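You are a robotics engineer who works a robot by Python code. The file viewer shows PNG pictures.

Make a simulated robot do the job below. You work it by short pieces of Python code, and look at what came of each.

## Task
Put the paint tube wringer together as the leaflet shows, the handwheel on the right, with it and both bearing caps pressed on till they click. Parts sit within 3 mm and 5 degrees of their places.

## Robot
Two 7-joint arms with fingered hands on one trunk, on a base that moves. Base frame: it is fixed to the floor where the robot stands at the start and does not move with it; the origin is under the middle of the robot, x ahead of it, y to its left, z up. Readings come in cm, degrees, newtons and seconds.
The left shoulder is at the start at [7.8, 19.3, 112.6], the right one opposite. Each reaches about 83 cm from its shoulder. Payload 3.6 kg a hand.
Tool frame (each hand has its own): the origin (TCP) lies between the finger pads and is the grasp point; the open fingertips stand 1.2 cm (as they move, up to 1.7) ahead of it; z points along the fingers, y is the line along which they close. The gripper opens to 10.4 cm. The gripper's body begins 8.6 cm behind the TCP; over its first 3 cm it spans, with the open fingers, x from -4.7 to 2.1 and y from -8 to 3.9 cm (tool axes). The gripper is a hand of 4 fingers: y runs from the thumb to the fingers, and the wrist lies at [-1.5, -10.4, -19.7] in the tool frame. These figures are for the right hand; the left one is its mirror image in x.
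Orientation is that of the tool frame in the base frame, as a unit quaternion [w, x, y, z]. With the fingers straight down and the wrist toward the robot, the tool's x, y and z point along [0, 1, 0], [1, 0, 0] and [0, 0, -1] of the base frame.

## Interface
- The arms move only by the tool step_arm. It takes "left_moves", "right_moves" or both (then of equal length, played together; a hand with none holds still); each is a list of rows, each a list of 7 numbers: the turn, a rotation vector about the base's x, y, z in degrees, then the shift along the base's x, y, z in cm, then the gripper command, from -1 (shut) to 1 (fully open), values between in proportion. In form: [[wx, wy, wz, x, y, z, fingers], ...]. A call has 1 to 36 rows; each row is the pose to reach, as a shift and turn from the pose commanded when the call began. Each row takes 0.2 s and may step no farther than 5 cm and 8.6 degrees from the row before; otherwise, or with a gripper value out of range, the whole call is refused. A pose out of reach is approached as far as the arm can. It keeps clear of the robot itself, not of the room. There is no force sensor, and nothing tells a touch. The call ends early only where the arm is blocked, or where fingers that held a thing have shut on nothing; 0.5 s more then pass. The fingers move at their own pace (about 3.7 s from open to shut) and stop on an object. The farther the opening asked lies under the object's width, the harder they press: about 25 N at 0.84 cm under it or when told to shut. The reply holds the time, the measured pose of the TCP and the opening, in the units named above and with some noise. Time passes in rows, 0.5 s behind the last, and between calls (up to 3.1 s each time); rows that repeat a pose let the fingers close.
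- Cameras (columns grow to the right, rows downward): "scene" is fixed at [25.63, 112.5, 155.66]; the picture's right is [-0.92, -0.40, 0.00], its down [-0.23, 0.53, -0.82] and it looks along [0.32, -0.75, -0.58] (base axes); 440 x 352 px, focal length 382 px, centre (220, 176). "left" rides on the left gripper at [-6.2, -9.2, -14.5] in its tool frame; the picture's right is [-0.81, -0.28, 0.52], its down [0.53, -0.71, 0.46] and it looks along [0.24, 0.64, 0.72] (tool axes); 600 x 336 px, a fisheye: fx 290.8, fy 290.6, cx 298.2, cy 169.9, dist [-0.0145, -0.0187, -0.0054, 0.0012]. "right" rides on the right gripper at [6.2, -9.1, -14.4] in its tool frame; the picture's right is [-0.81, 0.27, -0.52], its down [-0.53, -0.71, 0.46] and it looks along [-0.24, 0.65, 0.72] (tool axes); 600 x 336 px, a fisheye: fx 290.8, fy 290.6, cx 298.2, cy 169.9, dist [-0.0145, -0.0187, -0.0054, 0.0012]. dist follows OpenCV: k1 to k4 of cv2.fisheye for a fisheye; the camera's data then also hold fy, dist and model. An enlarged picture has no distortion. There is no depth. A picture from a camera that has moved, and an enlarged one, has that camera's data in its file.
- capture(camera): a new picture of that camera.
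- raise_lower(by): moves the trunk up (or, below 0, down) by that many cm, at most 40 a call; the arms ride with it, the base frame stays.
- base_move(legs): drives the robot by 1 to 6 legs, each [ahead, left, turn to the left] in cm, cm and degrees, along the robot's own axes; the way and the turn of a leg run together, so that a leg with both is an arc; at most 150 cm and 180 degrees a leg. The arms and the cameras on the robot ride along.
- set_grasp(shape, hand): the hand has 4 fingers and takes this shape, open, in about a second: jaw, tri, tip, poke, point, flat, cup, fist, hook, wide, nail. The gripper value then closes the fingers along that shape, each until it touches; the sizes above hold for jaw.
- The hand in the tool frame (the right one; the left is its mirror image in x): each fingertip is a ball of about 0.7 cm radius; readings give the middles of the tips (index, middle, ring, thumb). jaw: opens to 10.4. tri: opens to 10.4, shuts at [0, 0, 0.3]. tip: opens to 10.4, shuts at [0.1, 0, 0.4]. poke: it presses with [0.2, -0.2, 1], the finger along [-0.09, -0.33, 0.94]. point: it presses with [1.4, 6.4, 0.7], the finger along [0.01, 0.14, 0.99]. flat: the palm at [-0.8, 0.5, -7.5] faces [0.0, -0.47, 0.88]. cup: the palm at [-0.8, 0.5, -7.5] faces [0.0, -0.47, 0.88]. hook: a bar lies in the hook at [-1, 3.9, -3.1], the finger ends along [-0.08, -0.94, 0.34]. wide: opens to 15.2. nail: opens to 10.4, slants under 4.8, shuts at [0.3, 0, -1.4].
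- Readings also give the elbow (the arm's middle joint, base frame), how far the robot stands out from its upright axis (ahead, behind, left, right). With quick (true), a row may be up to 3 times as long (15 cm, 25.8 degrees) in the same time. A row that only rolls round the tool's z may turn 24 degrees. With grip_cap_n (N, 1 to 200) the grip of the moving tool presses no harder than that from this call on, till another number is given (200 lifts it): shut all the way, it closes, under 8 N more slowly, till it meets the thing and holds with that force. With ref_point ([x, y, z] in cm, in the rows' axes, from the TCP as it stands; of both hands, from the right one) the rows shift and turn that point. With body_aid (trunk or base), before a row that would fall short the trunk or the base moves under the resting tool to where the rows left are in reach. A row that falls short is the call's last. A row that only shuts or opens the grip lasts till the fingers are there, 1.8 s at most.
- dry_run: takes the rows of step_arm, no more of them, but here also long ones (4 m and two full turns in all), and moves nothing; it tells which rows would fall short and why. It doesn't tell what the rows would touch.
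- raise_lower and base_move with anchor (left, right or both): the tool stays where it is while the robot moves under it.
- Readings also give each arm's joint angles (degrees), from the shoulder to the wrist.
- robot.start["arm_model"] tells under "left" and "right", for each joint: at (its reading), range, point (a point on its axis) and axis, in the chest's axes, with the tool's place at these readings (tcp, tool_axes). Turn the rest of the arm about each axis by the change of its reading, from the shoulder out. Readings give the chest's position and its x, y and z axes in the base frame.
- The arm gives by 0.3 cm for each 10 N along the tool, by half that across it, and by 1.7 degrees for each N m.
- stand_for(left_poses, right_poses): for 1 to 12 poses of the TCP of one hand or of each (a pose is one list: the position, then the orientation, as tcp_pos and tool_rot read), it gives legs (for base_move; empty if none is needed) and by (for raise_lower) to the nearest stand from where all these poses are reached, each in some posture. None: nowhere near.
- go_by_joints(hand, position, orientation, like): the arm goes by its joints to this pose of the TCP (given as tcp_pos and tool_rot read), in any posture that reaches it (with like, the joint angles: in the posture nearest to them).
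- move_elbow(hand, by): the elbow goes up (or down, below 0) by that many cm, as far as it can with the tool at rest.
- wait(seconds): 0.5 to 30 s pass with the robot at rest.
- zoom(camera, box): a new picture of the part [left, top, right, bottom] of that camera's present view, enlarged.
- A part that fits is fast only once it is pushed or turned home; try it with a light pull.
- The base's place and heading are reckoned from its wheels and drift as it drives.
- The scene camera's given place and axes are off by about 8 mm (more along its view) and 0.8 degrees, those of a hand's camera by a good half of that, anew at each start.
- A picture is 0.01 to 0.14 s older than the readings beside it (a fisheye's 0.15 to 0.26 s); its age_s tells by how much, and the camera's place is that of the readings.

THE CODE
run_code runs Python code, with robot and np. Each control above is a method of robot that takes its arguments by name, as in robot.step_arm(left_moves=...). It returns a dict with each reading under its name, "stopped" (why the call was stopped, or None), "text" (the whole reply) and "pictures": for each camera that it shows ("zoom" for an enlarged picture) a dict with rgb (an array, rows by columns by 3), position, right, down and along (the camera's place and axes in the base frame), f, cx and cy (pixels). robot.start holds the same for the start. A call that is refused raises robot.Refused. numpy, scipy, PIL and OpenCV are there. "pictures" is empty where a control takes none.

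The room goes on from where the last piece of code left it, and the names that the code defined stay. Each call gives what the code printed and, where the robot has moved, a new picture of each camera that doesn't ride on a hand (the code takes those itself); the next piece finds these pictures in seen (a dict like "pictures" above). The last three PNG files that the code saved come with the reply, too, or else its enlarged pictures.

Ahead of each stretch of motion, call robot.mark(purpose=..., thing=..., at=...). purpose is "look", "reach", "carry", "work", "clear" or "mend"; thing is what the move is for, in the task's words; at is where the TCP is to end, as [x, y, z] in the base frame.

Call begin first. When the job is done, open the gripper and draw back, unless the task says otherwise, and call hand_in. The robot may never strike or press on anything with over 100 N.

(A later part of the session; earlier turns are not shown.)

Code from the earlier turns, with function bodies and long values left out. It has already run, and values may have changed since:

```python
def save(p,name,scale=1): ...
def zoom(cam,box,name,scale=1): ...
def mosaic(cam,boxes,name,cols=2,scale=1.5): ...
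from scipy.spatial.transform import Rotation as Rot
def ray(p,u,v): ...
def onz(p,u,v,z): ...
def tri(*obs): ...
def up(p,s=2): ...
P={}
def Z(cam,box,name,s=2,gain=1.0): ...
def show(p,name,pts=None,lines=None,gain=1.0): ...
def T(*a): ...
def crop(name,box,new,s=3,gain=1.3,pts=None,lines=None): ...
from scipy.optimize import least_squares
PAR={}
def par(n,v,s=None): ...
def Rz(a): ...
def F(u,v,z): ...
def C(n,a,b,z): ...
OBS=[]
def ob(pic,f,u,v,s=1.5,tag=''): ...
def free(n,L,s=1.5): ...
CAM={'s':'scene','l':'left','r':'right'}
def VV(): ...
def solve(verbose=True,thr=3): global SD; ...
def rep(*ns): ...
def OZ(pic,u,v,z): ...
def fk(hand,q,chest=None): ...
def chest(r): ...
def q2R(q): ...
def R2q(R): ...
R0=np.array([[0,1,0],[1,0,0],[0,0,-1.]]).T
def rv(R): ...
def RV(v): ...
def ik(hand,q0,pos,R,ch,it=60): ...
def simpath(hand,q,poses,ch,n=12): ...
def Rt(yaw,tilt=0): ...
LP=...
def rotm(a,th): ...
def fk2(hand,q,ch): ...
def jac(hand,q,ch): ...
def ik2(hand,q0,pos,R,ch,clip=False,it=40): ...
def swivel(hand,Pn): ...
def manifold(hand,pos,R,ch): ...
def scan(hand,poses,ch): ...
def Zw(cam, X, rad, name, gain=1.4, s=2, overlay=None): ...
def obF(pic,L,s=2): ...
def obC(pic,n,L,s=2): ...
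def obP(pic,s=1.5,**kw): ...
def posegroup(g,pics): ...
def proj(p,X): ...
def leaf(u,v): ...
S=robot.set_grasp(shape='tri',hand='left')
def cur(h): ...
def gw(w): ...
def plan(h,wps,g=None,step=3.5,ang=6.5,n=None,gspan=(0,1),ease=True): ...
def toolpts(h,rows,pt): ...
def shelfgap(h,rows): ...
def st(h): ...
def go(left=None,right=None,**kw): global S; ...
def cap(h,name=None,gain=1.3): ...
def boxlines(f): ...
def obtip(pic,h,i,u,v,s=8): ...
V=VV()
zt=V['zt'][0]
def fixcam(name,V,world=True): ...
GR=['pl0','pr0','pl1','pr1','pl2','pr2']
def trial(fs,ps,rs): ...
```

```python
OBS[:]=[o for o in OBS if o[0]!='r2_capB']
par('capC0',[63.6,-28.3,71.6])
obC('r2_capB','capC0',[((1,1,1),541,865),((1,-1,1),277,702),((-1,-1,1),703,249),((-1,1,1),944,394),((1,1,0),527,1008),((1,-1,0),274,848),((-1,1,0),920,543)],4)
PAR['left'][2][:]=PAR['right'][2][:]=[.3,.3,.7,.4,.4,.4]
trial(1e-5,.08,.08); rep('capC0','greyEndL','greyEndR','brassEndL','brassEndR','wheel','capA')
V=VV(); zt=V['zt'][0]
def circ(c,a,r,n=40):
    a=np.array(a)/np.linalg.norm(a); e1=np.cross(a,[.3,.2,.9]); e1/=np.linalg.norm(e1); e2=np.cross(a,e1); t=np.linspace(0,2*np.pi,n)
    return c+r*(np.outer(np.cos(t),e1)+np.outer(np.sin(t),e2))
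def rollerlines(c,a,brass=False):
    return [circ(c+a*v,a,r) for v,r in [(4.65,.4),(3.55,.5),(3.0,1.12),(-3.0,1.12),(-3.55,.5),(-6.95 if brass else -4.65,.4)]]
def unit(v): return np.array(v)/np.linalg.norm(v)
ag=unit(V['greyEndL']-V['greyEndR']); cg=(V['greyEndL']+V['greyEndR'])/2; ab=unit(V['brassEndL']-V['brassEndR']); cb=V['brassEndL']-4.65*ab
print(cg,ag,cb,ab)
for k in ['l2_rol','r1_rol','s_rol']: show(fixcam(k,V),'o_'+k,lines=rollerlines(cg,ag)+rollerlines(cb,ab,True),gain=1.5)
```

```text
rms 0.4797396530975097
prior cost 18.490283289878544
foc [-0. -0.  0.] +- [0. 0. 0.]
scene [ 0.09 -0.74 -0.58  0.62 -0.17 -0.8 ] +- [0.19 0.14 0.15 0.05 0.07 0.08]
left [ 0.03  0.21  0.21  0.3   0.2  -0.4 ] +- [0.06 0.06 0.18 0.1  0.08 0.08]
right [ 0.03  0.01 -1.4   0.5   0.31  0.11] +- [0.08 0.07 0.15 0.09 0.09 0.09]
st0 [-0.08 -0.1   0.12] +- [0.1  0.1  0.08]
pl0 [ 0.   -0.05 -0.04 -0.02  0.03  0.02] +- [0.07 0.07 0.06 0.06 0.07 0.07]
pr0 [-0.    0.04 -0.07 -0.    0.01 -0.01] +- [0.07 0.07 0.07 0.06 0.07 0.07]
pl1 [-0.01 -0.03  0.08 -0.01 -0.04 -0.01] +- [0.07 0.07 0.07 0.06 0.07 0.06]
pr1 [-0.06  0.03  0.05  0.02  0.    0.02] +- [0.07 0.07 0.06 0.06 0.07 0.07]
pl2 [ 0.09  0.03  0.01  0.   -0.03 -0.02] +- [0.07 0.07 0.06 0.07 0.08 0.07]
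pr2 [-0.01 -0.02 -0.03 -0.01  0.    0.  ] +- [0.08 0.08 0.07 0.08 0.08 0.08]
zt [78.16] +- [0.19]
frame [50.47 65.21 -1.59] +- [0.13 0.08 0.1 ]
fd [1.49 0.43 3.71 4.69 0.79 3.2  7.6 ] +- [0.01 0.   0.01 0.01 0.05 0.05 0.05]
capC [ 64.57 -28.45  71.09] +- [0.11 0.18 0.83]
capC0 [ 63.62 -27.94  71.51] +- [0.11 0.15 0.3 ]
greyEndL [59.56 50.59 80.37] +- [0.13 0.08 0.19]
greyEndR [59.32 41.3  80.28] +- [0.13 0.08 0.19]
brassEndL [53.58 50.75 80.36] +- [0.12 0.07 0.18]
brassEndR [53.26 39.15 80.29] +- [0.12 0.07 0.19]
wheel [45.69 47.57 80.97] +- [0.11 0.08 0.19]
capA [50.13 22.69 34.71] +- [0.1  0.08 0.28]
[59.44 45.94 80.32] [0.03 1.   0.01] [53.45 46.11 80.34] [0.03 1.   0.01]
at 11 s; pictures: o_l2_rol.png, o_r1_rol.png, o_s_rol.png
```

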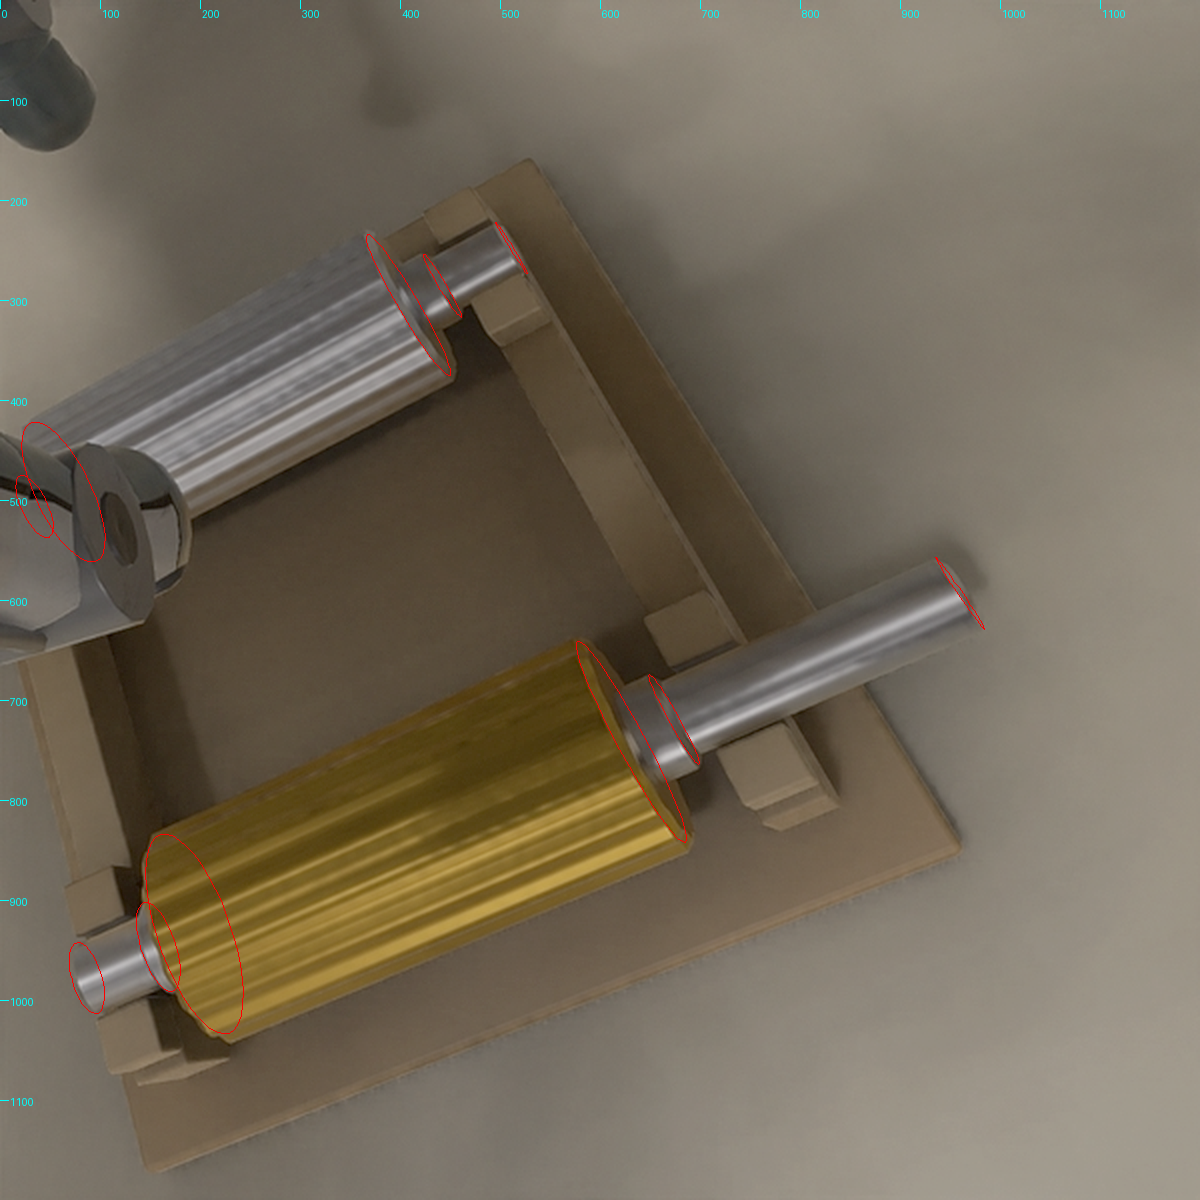

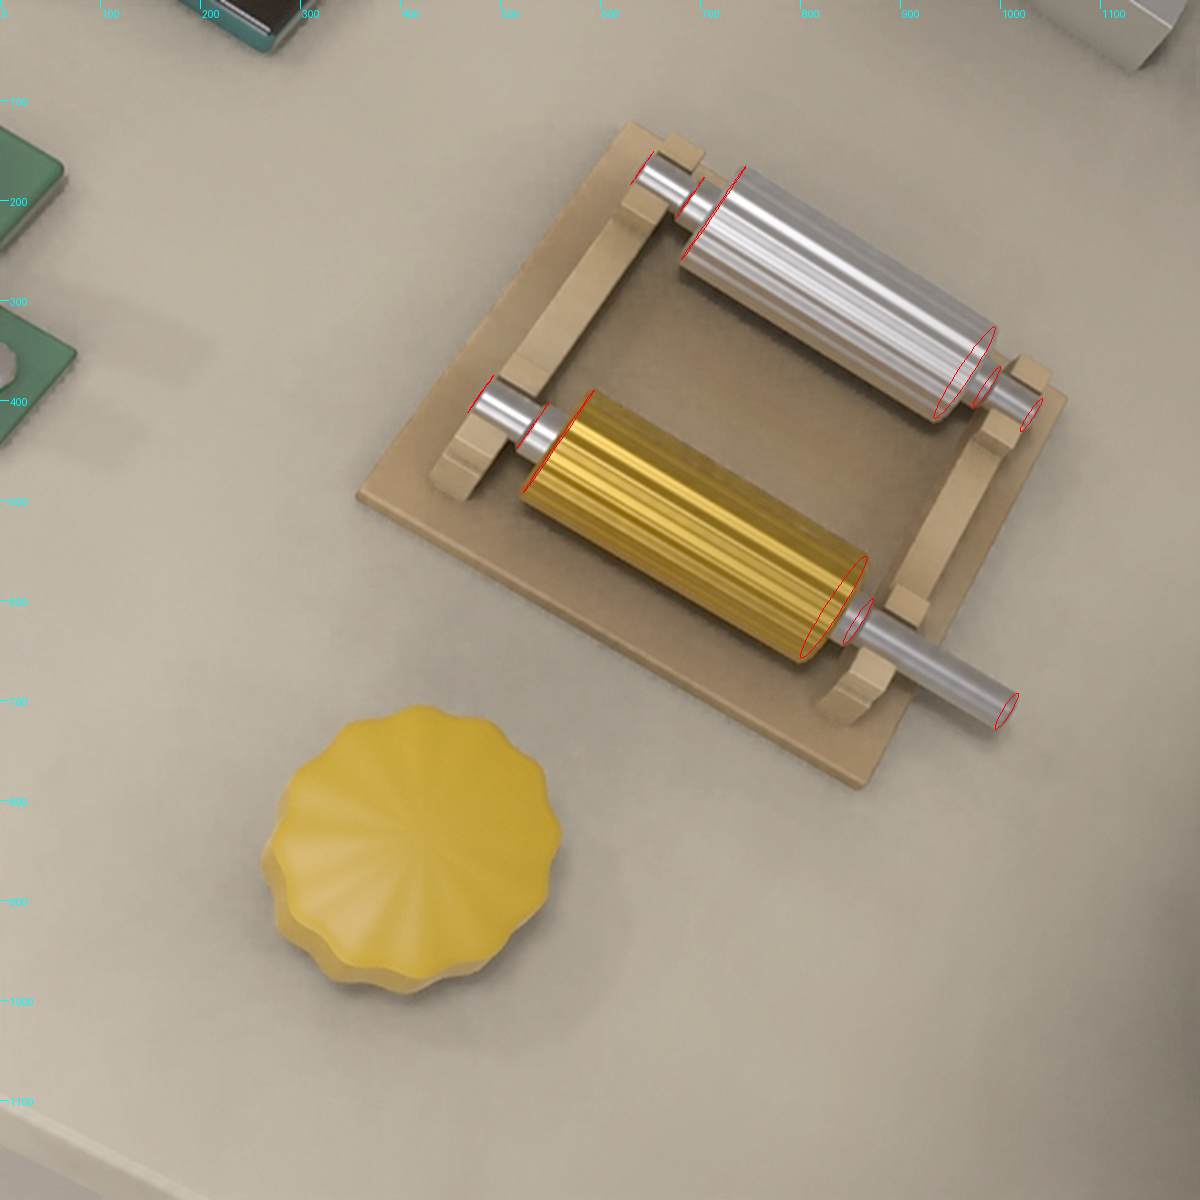

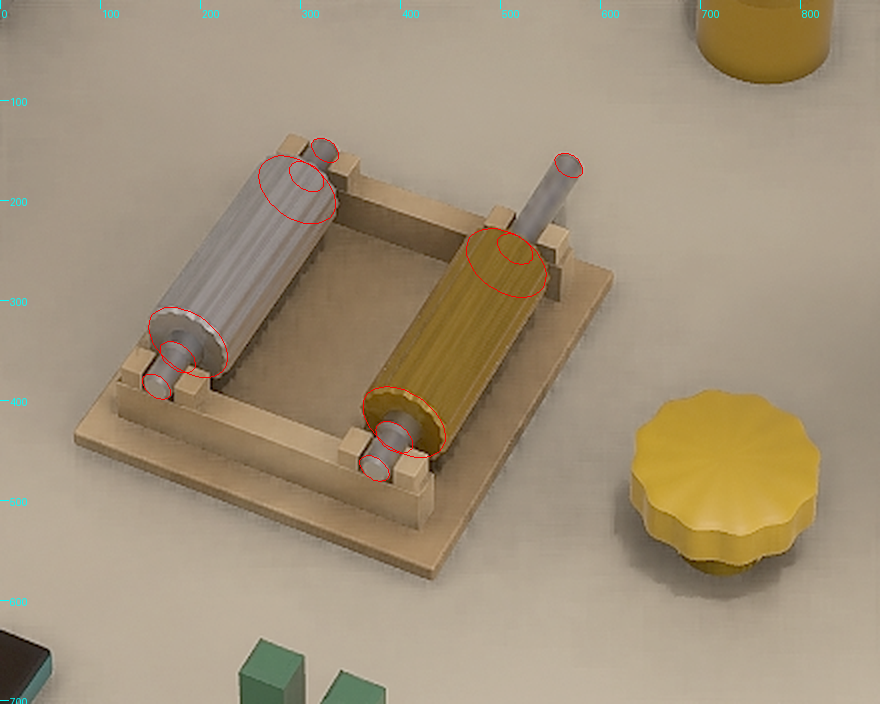

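```python
def ontool(pic,u,v,pose,axis,val):
    o,d=ray(fixcam(pic,VV()),u,v); p,R=pose; o=R.T@(o-p); d=R.T@d; return o+d*(val-o[axis])/d[axis]
pose1=(np.array([39.88,43.69,111.78]),R0)
for n,u,v,x in [('midPIP',303,430,-.4),('midDIP',378,445,-.2),('idxtip',226,493,0.1),('thumbtip',535,565,0),('thumbIP',521,524,.9),('idxPIP',260,430,1.1),('cam',712,255,5)]: print(n,ontool('s1_hand',u,v,pose1,0,x))
for n,u,v,y in [('ringPIPout',672,280,3),('ringDIPout',630,297,.5),('ringtip',626,252,-.74),('midtip',579,243,-.4),('thumbtip',460,388,-3.72),('idx',546,302,3.57)]: print(n,ontool('s2_capB',u,v,cur('right'),1,y))
pg=cg-1.0*ag+[-.05,0,0]; pg[2]=80.55
rows=plan('left',[(pg,Rt(-1.55))],step=1.6); print(pg,len(rows),robot.dry_run(left_moves=rows)['text'])
```

```text
midPIP [-0.4   3.09 -3.11]
midDIP [-0.2   0.17 -3.3 ]
idxtip [0.1  5.7  0.09]
thumbtip [ 0.   -6.2   0.11]
thumbIP [ 0.9  -5.56 -2.05]
idxPIP [ 1.1   4.32 -3.61]
cam [  5.   -10.28 -15.51]
ringPIPout [-3.68  3.   -3.33]
ringDIPout [-3.06  0.5  -3.43]
ringtip [-2.45 -0.74 -5.6 ]
midtip [-0.82 -0.4  -4.77]
thumbtip [ 0.01 -3.72  0.45]
idx [-0.    3.57  0.36]
[59.37 44.94 80.55] 6 left hand would fall short: row 3, 4, 5, 6 (row 3: joint 1, 2 at its end (1 is at the shoulder); short by 1.3 cm and 0.0 degrees; another posture of the arm reaches the last pose; with body_aid the robot looks for a place from which the rows are in reach)
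left fingertips at the last pose, as now bent (base frame): [[62.2, 43.9, 80.2], [62.3, 45.6, 80.3], [58.8, 47.3, 86.2], [56.6, 44.9, 80.4]]
at 11 s; pictures: scene
```

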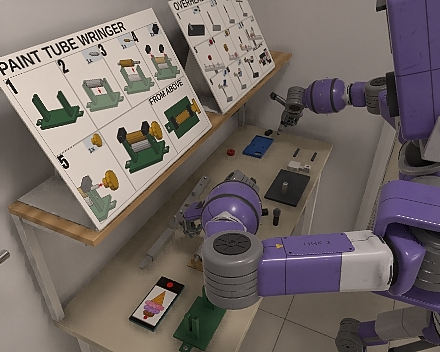

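```python
for tl in (-18,-28,-35):
    rows=plan('right',[([64.6,-28.5,79.5],Rt(-109,tl))]); print(tl,robot.dry_run(right_moves=rows)['text'])
    print(robot.stand_for(right_poses=[[64.6,-28.5,79.5]+R2q(Rt(-109,tl))])['text'])
print(robot.stand_for(right_poses=[[64.6,-28.5,79.5]+R2q(Rt(-109,-28)),[50.6,69.4,86.5]+R2q(Rt(-1.6,-28))],left_poses=[list(p)+R2q(R) for n,p,R in LP])['text'])
```

```text
-18 right hand would fall short: row 4, 5 (row 4: the arm is stretched; short by 1.5 cm and 2.0 degrees; the last pose is in reach with the trunk moved by -10.0 cm; with body_aid the robot looks for a place from which the rows are in reach)
right fingertips at the last pose, as now bent (base frame): [[63.5, -31.9, 79.0], [62.5, -27.4, 83.6], [60.9, -26.5, 83.9], [65.8, -25.0, 79.1]]
legs: [[15.0, -7.5, 0.0]]
by: 0.0
-28 right hand would fall short: row 5 (row 5: the arm is stretched; short by 0.5 cm and 1.0 degrees; the last pose is in reach with the trunk moved by -5.0 cm; with body_aid the robot looks for a place from which the rows are in reach)
right fingertips at the last pose, as now bent (base frame): [[63.6, -32.0, 79.1], [61.8, -27.2, 83.1], [60.2, -26.3, 83.1], [65.9, -25.0, 79.2]]
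legs: [[7.5, -7.5, 0.0]]
by: -10.0
-35 every row is in reach
right fingertips at the last pose, as now bent (base frame): [[63.6, -32.0, 79.1], [61.4, -27.0, 82.7], [59.8, -26.2, 82.5], [65.9, -25.0, 79.2]]
legs: [[7.5, -7.5, 0.0]]
by: -10.0
legs: [[7.5, -7.5, 0.0], [0.0, 0.0, 15.0]]
by: -30.0
at 11 s; pictures: scene
```

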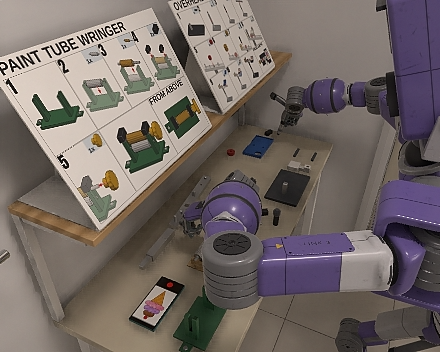

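```python
robot.mark(purpose='reach',thing='grey roller and far bearing cap (lower the trunk for reach)',at=[59.4,45.3,80.55])
S=robot.raise_lower(by=-9,anchor='both'); print(S['text'])
Z('right',[170,165,250,235],'r3_capB',gain=2.0); Z('scene',[240,100,314,160],'s3_capB',gain=1.8); Z('left',[290,180,470,336],'l3_rol',gain=1.6)
pg=cg-0.6*ag+[-.05,0,0]; pg[2]=80.55
rows=plan('left',[(pg,Rt(-1.55))],step=1.6); print(pg,len(rows),robot.dry_run(left_moves=rows)['text'])
```

```text
clock: 13.4
left_tcp_pos: [59.43, 46.19, 85.43]
left_tool_rot: [0.001, 0.716, 0.698, 0.001]
left_gripper_width: 4.17
left_shape: tri
left_fingertips: [[-0.72, 2.78, 0.5], [0.91, 2.89, 0.42], [2.51, -0.7, -5.58], [0.0, -2.92, 0.27]]
left_joint angles: [-48.7, 144.7, 85.5, 114.5, 56.8, -80.1, 81.7]
left_elbow: [40.6, 75.7, 106.73]
right_tcp_pos: [57.69, -24.84, 84.07]
right_tool_rot: [0.009, 0.985, -0.062, 0.158]
right_gripper_width: 5.85
right_shape: tip
right_fingertips: [[-0.03, 3.57, 0.43], [-0.9, -0.38, -4.65], [-2.58, -0.74, -5.49], [0.01, -3.72, 0.27]]
right_joint angles: [127.4, 78.0, -95.4, 74.1, -128.2, 74.7, -73.8]
right_elbow: [22.91, -8.42, 104.33]
trunk travel left (down, up): [-26.9, 26.7]
robot x, y, heading: [4.5, 40.31, 0.2]
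stands out: [61.6, 28.9, 41.1, 70.9]
chest position: [11.98, 40.46, 105.27]
chest axes: [[0.8114, 0.0009, -0.5845], [-0.0011, 1.0, 0.0], [0.5845, 0.0007, 0.8114]]
[59.38 45.34 80.55] 6 every row is in reach
left fingertips at the last pose, as now bent (base frame): [[62.2, 44.3, 80.1], [62.3, 46.0, 80.2], [58.8, 47.7, 86.1], [56.5, 45.3, 80.3]]
at 13 s; pictures: scene, r3_capB.png, s3_capB.png, l3_rol.png
```

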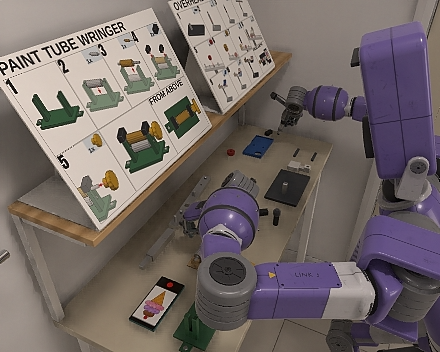

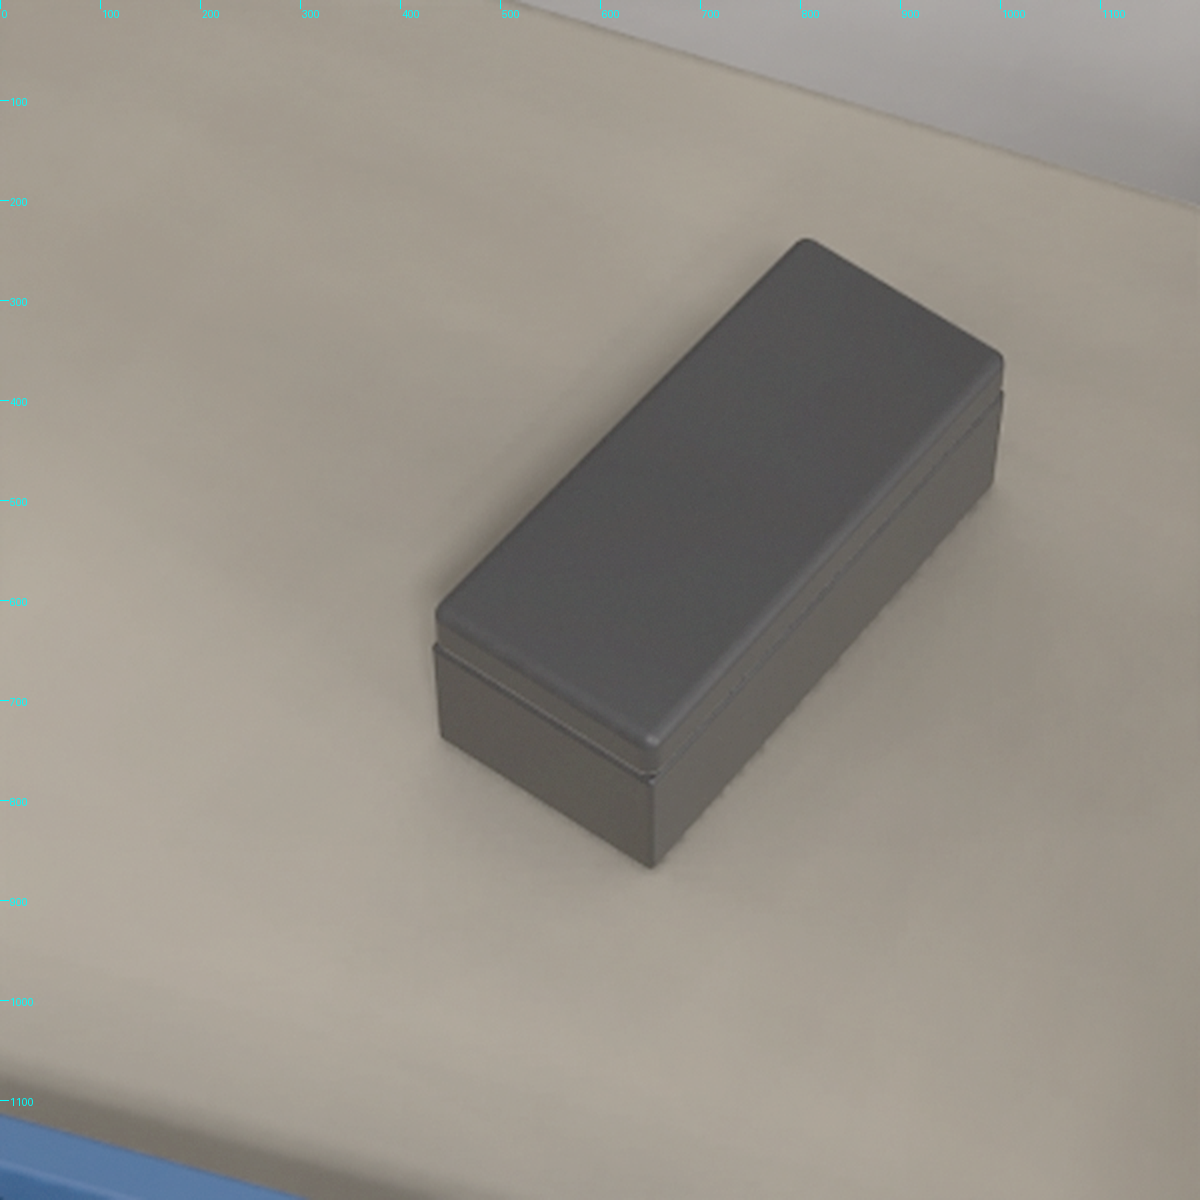

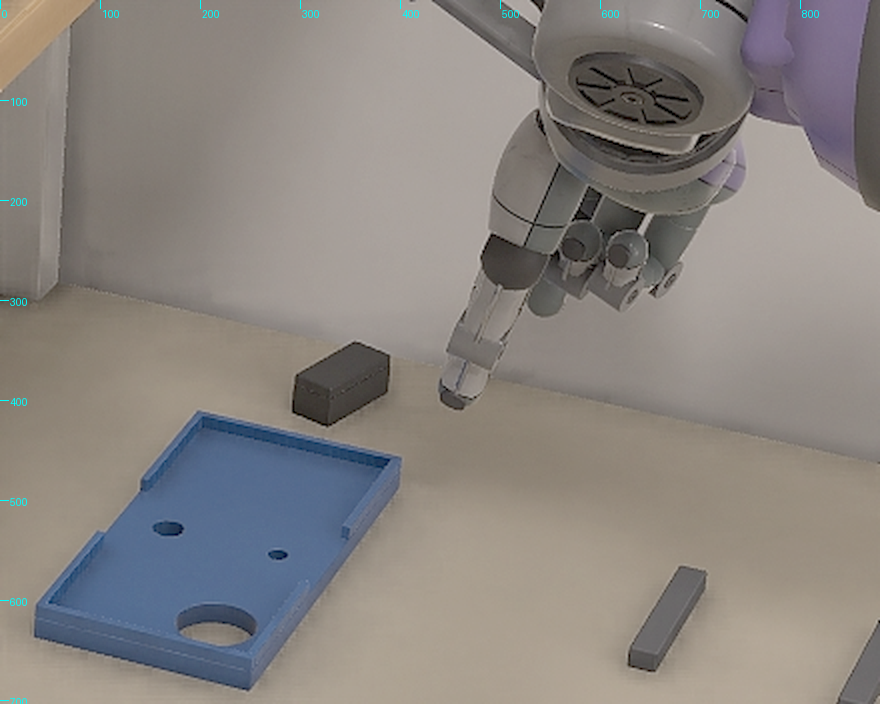

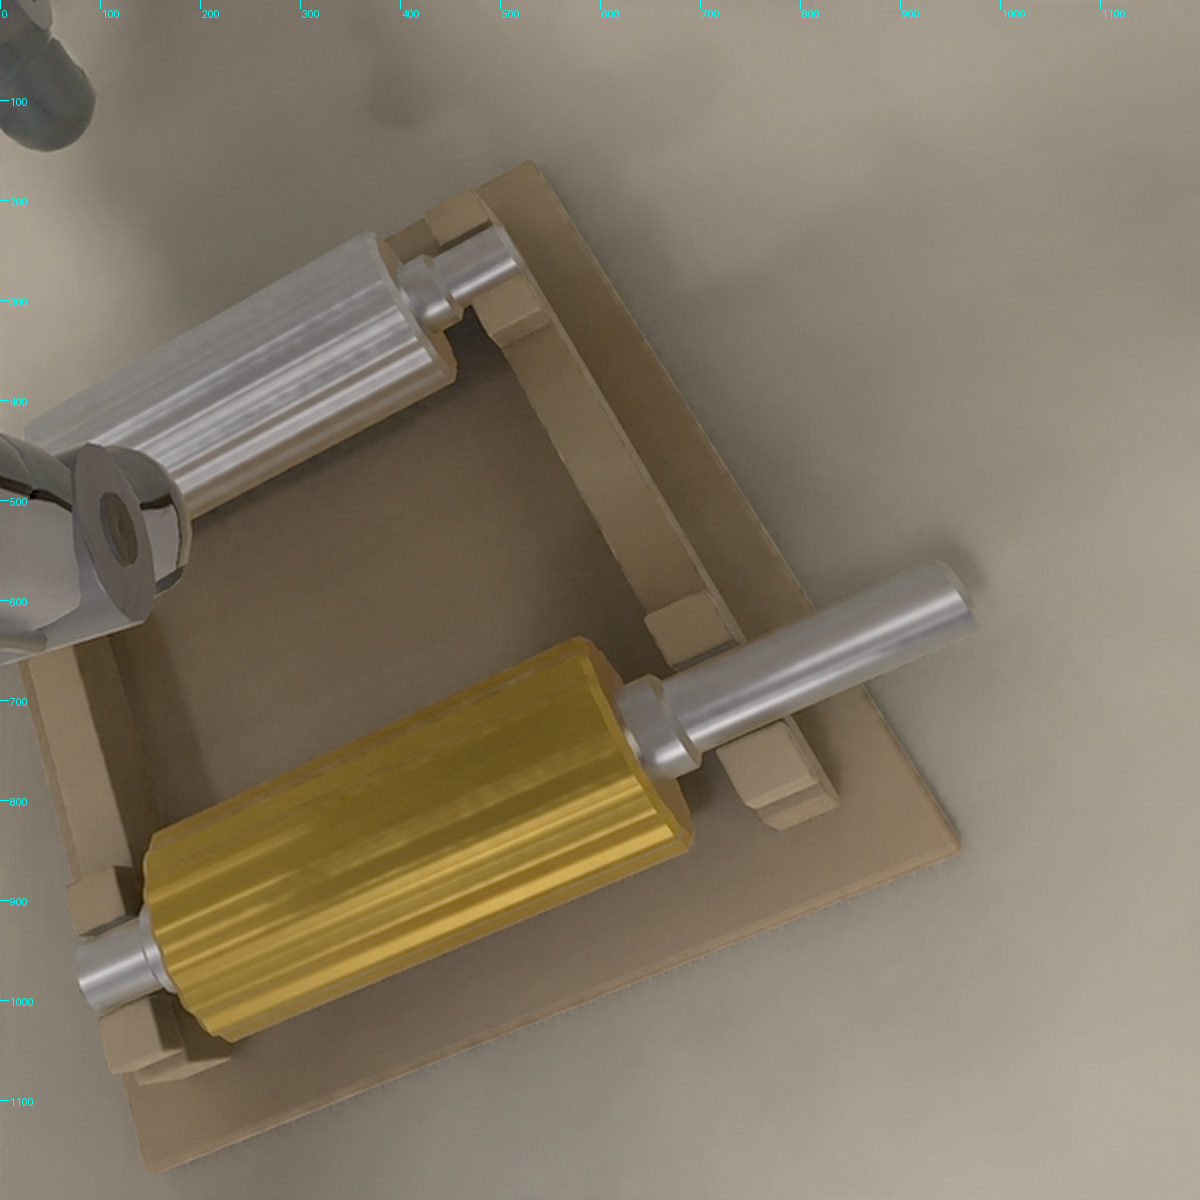

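```python
posegroup('pr3',['r3_capB'])
obC('r3_capB','capC',[((1,1,1),652,744),((1,-1,1),434,609),((-1,-1,1),806,234),((-1,1,1),1006,355),((1,1,0),652,869),((1,-1,0),440,735),((-1,1,0),994,482)],4)
solve(); rep('capC','zt','pr3','right','left','frame'); V=VV(); zt=V['zt'][0]
robot.mark(purpose='reach',thing='grey roller',at=pg.tolist())
rows=plan('left',[(pg,Rt(-1.55))],step=1.6)
rows+= [rows[-1][:6]+[-1]]*2
go(left=rows,grip_cap_n=20)
Z('left',[230,170,410,336],'l4_rol',gain=1.6);
```

```text
rms 0.48702652541195746
capC [ 64.57 -28.21  71.22] +- [0.09 0.13 0.31]
zt [78.12] +- [0.19]
pr3 [-0.   -0.02  0.   -0.02 -0.   -0.01] +- [0.04 0.04 0.04 0.06 0.06 0.06]
right [-0.01 -0.01 -1.31  0.5   0.3   0.13] +- [0.09 0.07 0.15 0.09 0.09 0.09]
left [ 0.03  0.21  0.29  0.28  0.19 -0.38] +- [0.06 0.06 0.18 0.1  0.08 0.08]
frame [50.5  65.25 -1.59] +- [0.13 0.07 0.09]
{"left joints allow a turn about the tool's z of": [90.0, 0.0]}
left tcp [59.4  45.18 80.67] rot vs down [ 0.    0.16 -1.46] w 1.97 q [-53.9, 146.6, 82.5, 113.2, 50.6, -77.5, 84.8] elbow [41.36, 74.62, 104.13] 
   tips [[-0.76, 1.72, 0.38], [0.94, 1.68, 0.31], [2.54, -0.64, -6.1], [0.07, -1.58, 0.24]] chest [11.98, 40.46, 105.27] t 16.9
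at 17 s; pictures: scene, l4_rol.png
```

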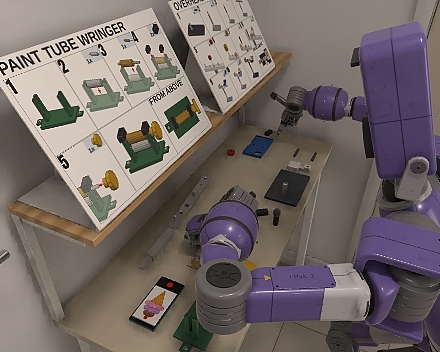

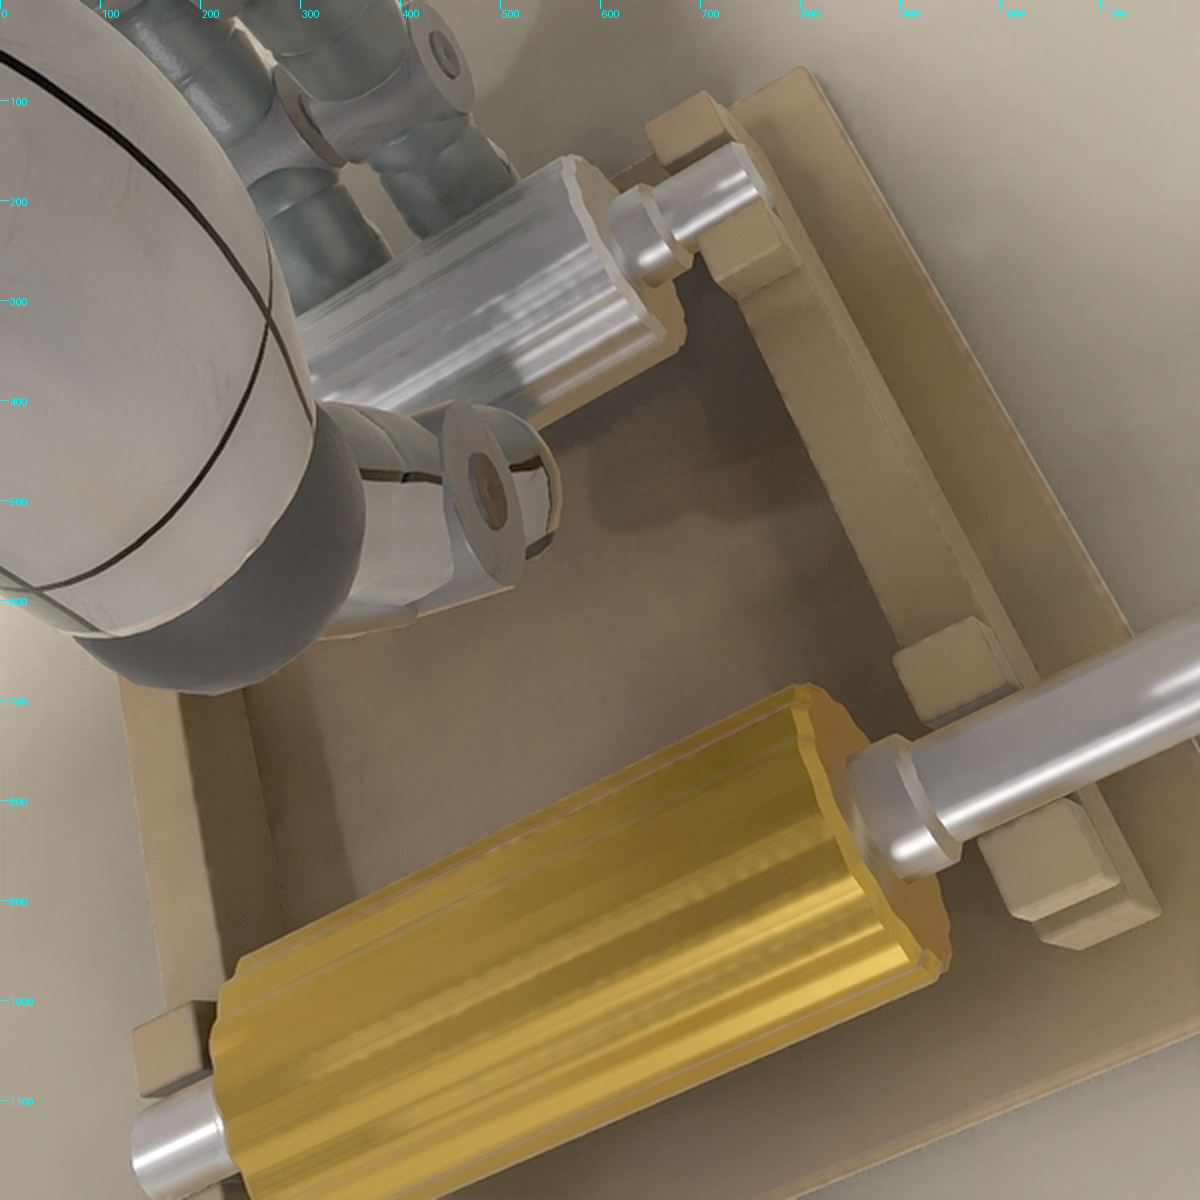

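```python
posegroup('pl4',['l4_rol']); obP('l4_rol',4,tray3=(805,66))
V=VV(); cg=(V['greyEndL']+V['greyEndR'])/2
p,R=cur('left'); off=R.T@(cg-p); print(off)
fc=np.array([*V['frame'][:2],zt]); fy=V['frame'][2]; Rf=Rt(fy)
def tcp_for(X,R,off): return np.array(X)-R@off
hov=tcp_for(fc+[0,0,8.75],Rf,off)
wps=[(p+[0,0,2.2],R),(p+[-2,3,6.5],R),(hov+[1,-7,1.8],Rf),(hov+[0,-.3,1.3],Rf),(hov,Rf)]
rows=plan('left',wps,step=2.2); print(hov,len(rows),shelfgap('left',rows)); print(toolpts('left',rows,[0,0,0]))
print(robot.dry_run(left_moves=rows+[rows[-1][:5]+[rows[-1][5]-5.2,-1]])['text'])
simpath('left',S['left_joint angles'],[('w',a,b) for a,b in wps],chest(S));
```

```text
[0.82 0.04 0.38]
[50.43 64.43 87.25] 15 14.613126346442309
[[59.4  45.18 81.41]
 [59.4  45.18 82.88]
 [58.98 45.81 84.8 ]
 [58.17 47.01 86.31]
 [57.16 48.53 87.33]
 [55.94 50.13 87.92]
 [54.67 51.74 88.37]
 [53.43 53.4  88.71]
 [52.34 55.18 88.94]
 [51.52 57.11 89.05]
 [51.08 59.16 89.03]
 [50.75 61.23 88.94]
 [50.49 63.3  88.75]
 [50.43 64.33 87.98]
 [50.43 64.43 87.25]]
every row is in reach
left fingertips at the last pose, as now bent (base frame): [[52.2, 63.6, 81.6], [52.2, 65.4, 81.7], [49.8, 66.9, 88.2], [48.9, 64.5, 81.8]]
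w        err 0.00 q [-52. 146.  84. 114.  54. -79.  84.] elbow [ 41.  75. 105.] min y,z 75.0 104.0 wrist [ 49.  47. 103.] d 37.7
w        err 0.00 q [-47. 140.  87. 120.  59. -82.  81.] elbow [ 39.  78. 107.] min y,z 75.0 105.0 wrist [ 47.  50. 107.] d 35.0
w        err 0.02 q [-43. 118.  89. 136.  64. -81.  74.] elbow [ 30.  86. 107.] min y,z 78.0 107.0 wrist [ 41.  59. 109.] d 27.8
w        err 0.01 q [-44. 103.  88. 137.  66. -75.  62.] elbow [ 23.  89. 106.] min y,z 86.0 106.0 wrist [ 40.  66. 108.] d 27.5
w        err 0.00 q [-45. 102.  87. 137.  63. -74.  62.] elbow [ 23.  90. 105.] min y,z 89.0 105.0 wrist [ 40.  66. 107.] d 27.4
at 17 s; pictures: scene
```

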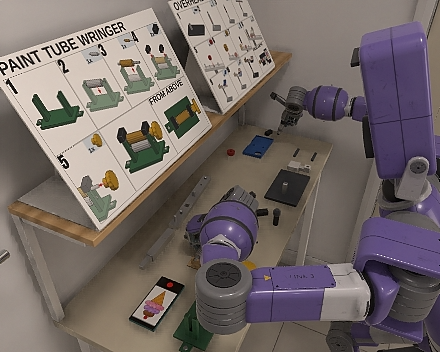

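```python
robot.mark(purpose='carry',thing='grey roller',at=(hov+[0,0,-5.15]).tolist())
go(left=rows)
def framelines(V):
    L=[]
    for sv in (1,-1):
        for su in (1,-1):
            L.append([F(su*a,sv*b,2)(V) for a,b in [(1,1),(1,2),(2,2),(2,1),(1,1)]])
        L.append([F(a,sv*b,0)(V) for a,b in [(-2,1),(-2,2),(2,2),(2,1),(-2,1)]])
    return L
Z('left',[270,170,420,320],'l5_rol',gain=1.6); Zw('scene',fc+[0,0,6],7,'s5',gain=1.6); cap('left');
```

```text
{"left joints allow a turn about the tool's z of": [220.0, -110.0]}
left tcp [50.42 64.39 87.3 ] rot vs down [ 0.08 -0.08 -1.46] w 1.9 q [-43.1, 102.6, 85.0, 137.4, 63.4, -73.5, 62.6] elbow [23.13, 89.64, 105.62] 
   tips [[-0.76, 1.72, 0.38], [0.94, 1.68, 0.31], [2.47, -0.39, -6.52], [-0.01, -1.61, 0.29]] chest [12.02, 40.49, 105.14] t 20.4
at 20 s; pictures: scene, l5_rol.png, s5.png, l.png
```

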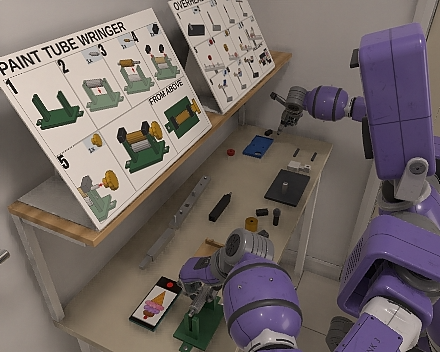

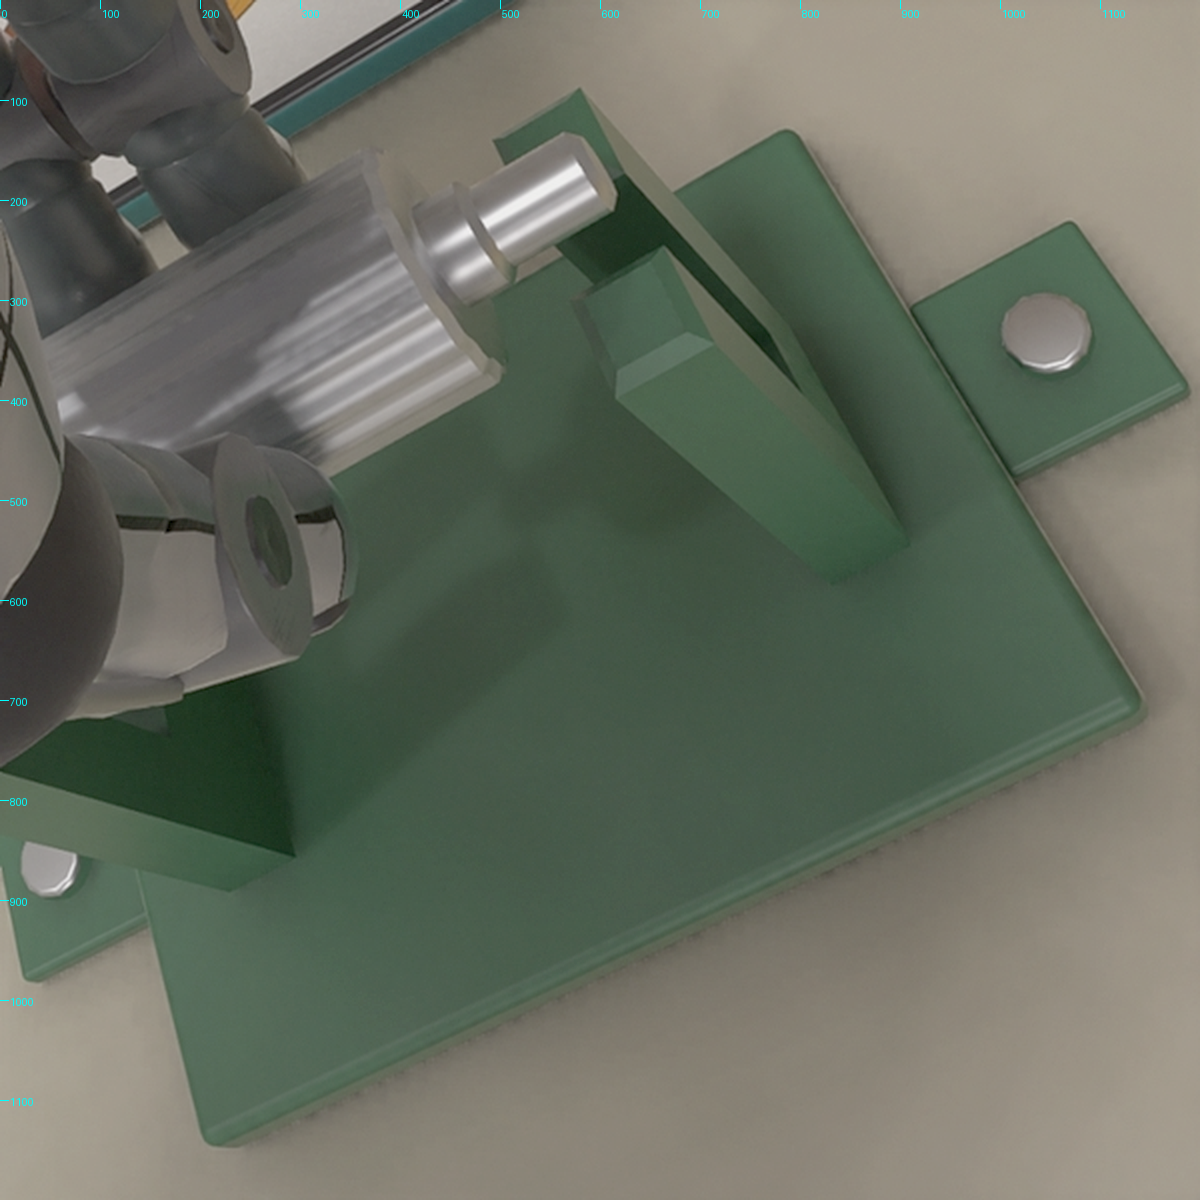

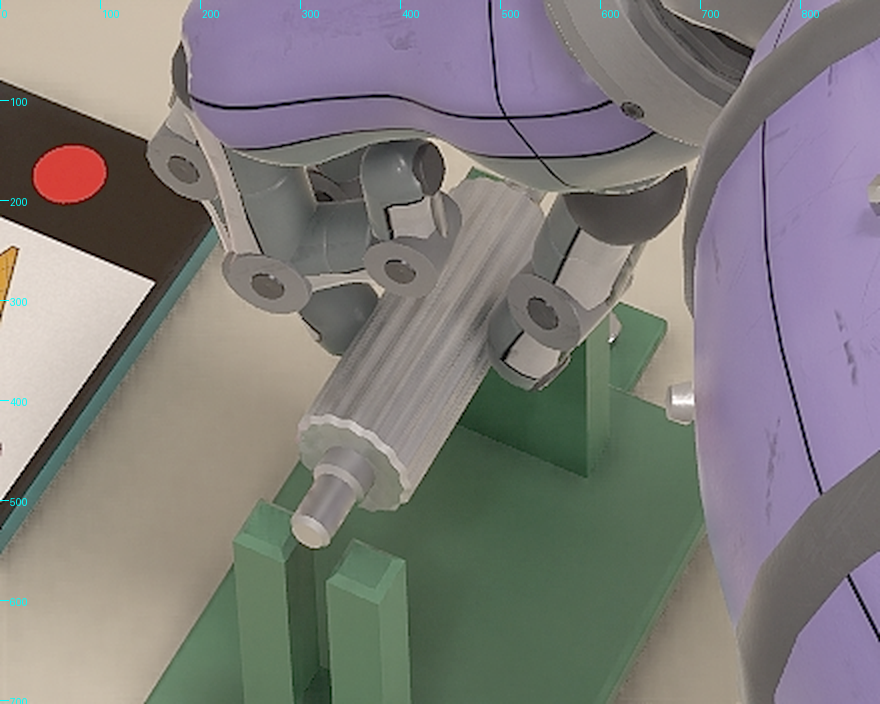

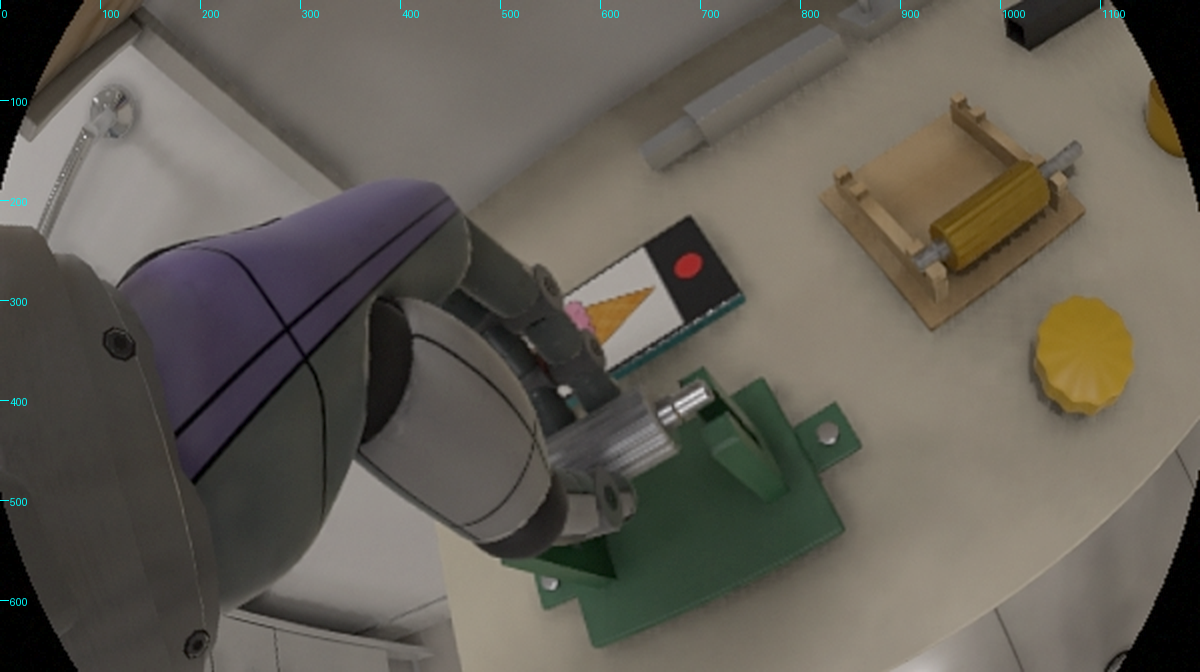

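```python
posegroup('pl5',['l5_rol']); PAR['pl5'][2][:]=.08
obF('l5_rol',[((2,-2,2),581,88),((2,-1,2),493,141),((1,-2,2),625,174),((-1,-2,2),665,247),((-1,-1,2),572,297),((-2,-2,2),715,343),((-2,-1,2),616,399),((-2,-2,0),909,544),((-2,-1,0),833,585),((-2,1,0),295,856),((-2,2,0),229,891),((-1,1,1),168,735)],2.5)
obP('l5_rol',2.5,screwR=(1046,329))
solve(); rep('pl5','left','zt','frame','fd'); V=VV(); zt=V['zt'][0]
def toF(X,V): return (np.array(X)-[*V['frame'][:2],V['zt'][0]])@Rz(V['frame'][2])
def fromF(X,V): return np.array(X,float)@Rz(V['frame'][2]).T+[*V['frame'][:2],V['zt'][0]]
def fitroller(c0,sil,pts,asig=1.5):
    V=VV()
    def ax(x): return Rz(V['frame'][2])@unit([np.tan(np.radians(x[3])),1,np.tan(np.radians(x[4]))])
    def res(x):
        c=fromF(x[:3],V); a=ax(x); r=[]
        for pic,u,v,k in sil:
            o,d=ray(fixcam(pic,V),u,v); n=unit(np.cross(d,a)); r.append((abs((c-o)@n)-x[5+k])/.025)
        for pic,u,v,t in pts:
            o,d=ray(fixcam(pic,V),u,v); X=c+a*t-o; r+=list((X-d*(X@d))/.03)
        return np.r_[r,(x[5]-.4)/.02,(x[6]-1.15)/.03,x[3:5]/asig,(x[:3]-c0)/.5]
    s=least_squares(res,np.r_[c0,0,0,.4,1.15]); sd=np.sqrt(np.diag(np.linalg.inv(s.jac.T@s.jac)))
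    print('roller in frame coords',s.x,'+-',sd,'\n res',s.fun.round(1))
    return fromF(s.x[:3],V),ax(s.x),s.x
c,a,x=fitroller([0,0,8.8],[('l5_rol',471,186,0),('l5_rol',565,133,0),('l5_rol',516,262,0),('l5_rol',611,211,0),('l5_rol',45,337,1),('l5_rol',365,150,1),('l5_rol',335,472,1),('l5_rol',492,386,1),('s5',305,417,1),('s5',385,296,1),('s5',411,493,1),('s5',488,358,1)],
 [('s5',309,531,4.65),('l5_rol',430,268,-2.97),('l5_rol',588,172,-4.57),('s5',355,462,3.0)])
p,R=cur('left'); print('expected',toF(p+R@off,V))
for k in ['l5_rol','s5']: show(fixcam(k,V),'o_'+k,lines=rollerlines(c,a)+framelines(V),gain=1.6)
```

```text
rms 0.5020369779019083
pl5 [-0.02  0.05  0.14 -0.04  0.08  0.05] +- [0.05 0.05 0.06 0.07 0.08 0.07]
left [-0.01  0.21  0.44  0.23  0.28 -0.37] +- [0.06 0.06 0.16 0.09 0.08 0.08]
zt [77.94] +- [0.16]
frame [50.62 65.24 -1.66] +- [0.12 0.07 0.08]
fd [1.49 0.43 3.71 4.7  0.8  3.21 7.61] +- [0.01 0.   0.01 0.01 0.04 0.04 0.04]
roller in frame coords [-0.11  0.03  8.84 -0.01  0.32  0.39  1.16] +- [0.03 0.03 0.05 0.54 0.91 0.01 0.01] 
 res [ 0.6 -0.2 -1.   0.1  1.9 -0.   0.8  1.3 -0.1 -1.4  0.7 -2.8 -0.3 -0.  -0.1  1.1 -0.7  0.5  0.1  1.1  0.2  0.9 -0.5  0.6 -0.4  0.4 -0.   0.2 -0.2
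  0.1  0.1]
expected [-0.13 -0.03  8.99]
at 20 s; pictures: o_l5_rol.png, o_s5.png
```

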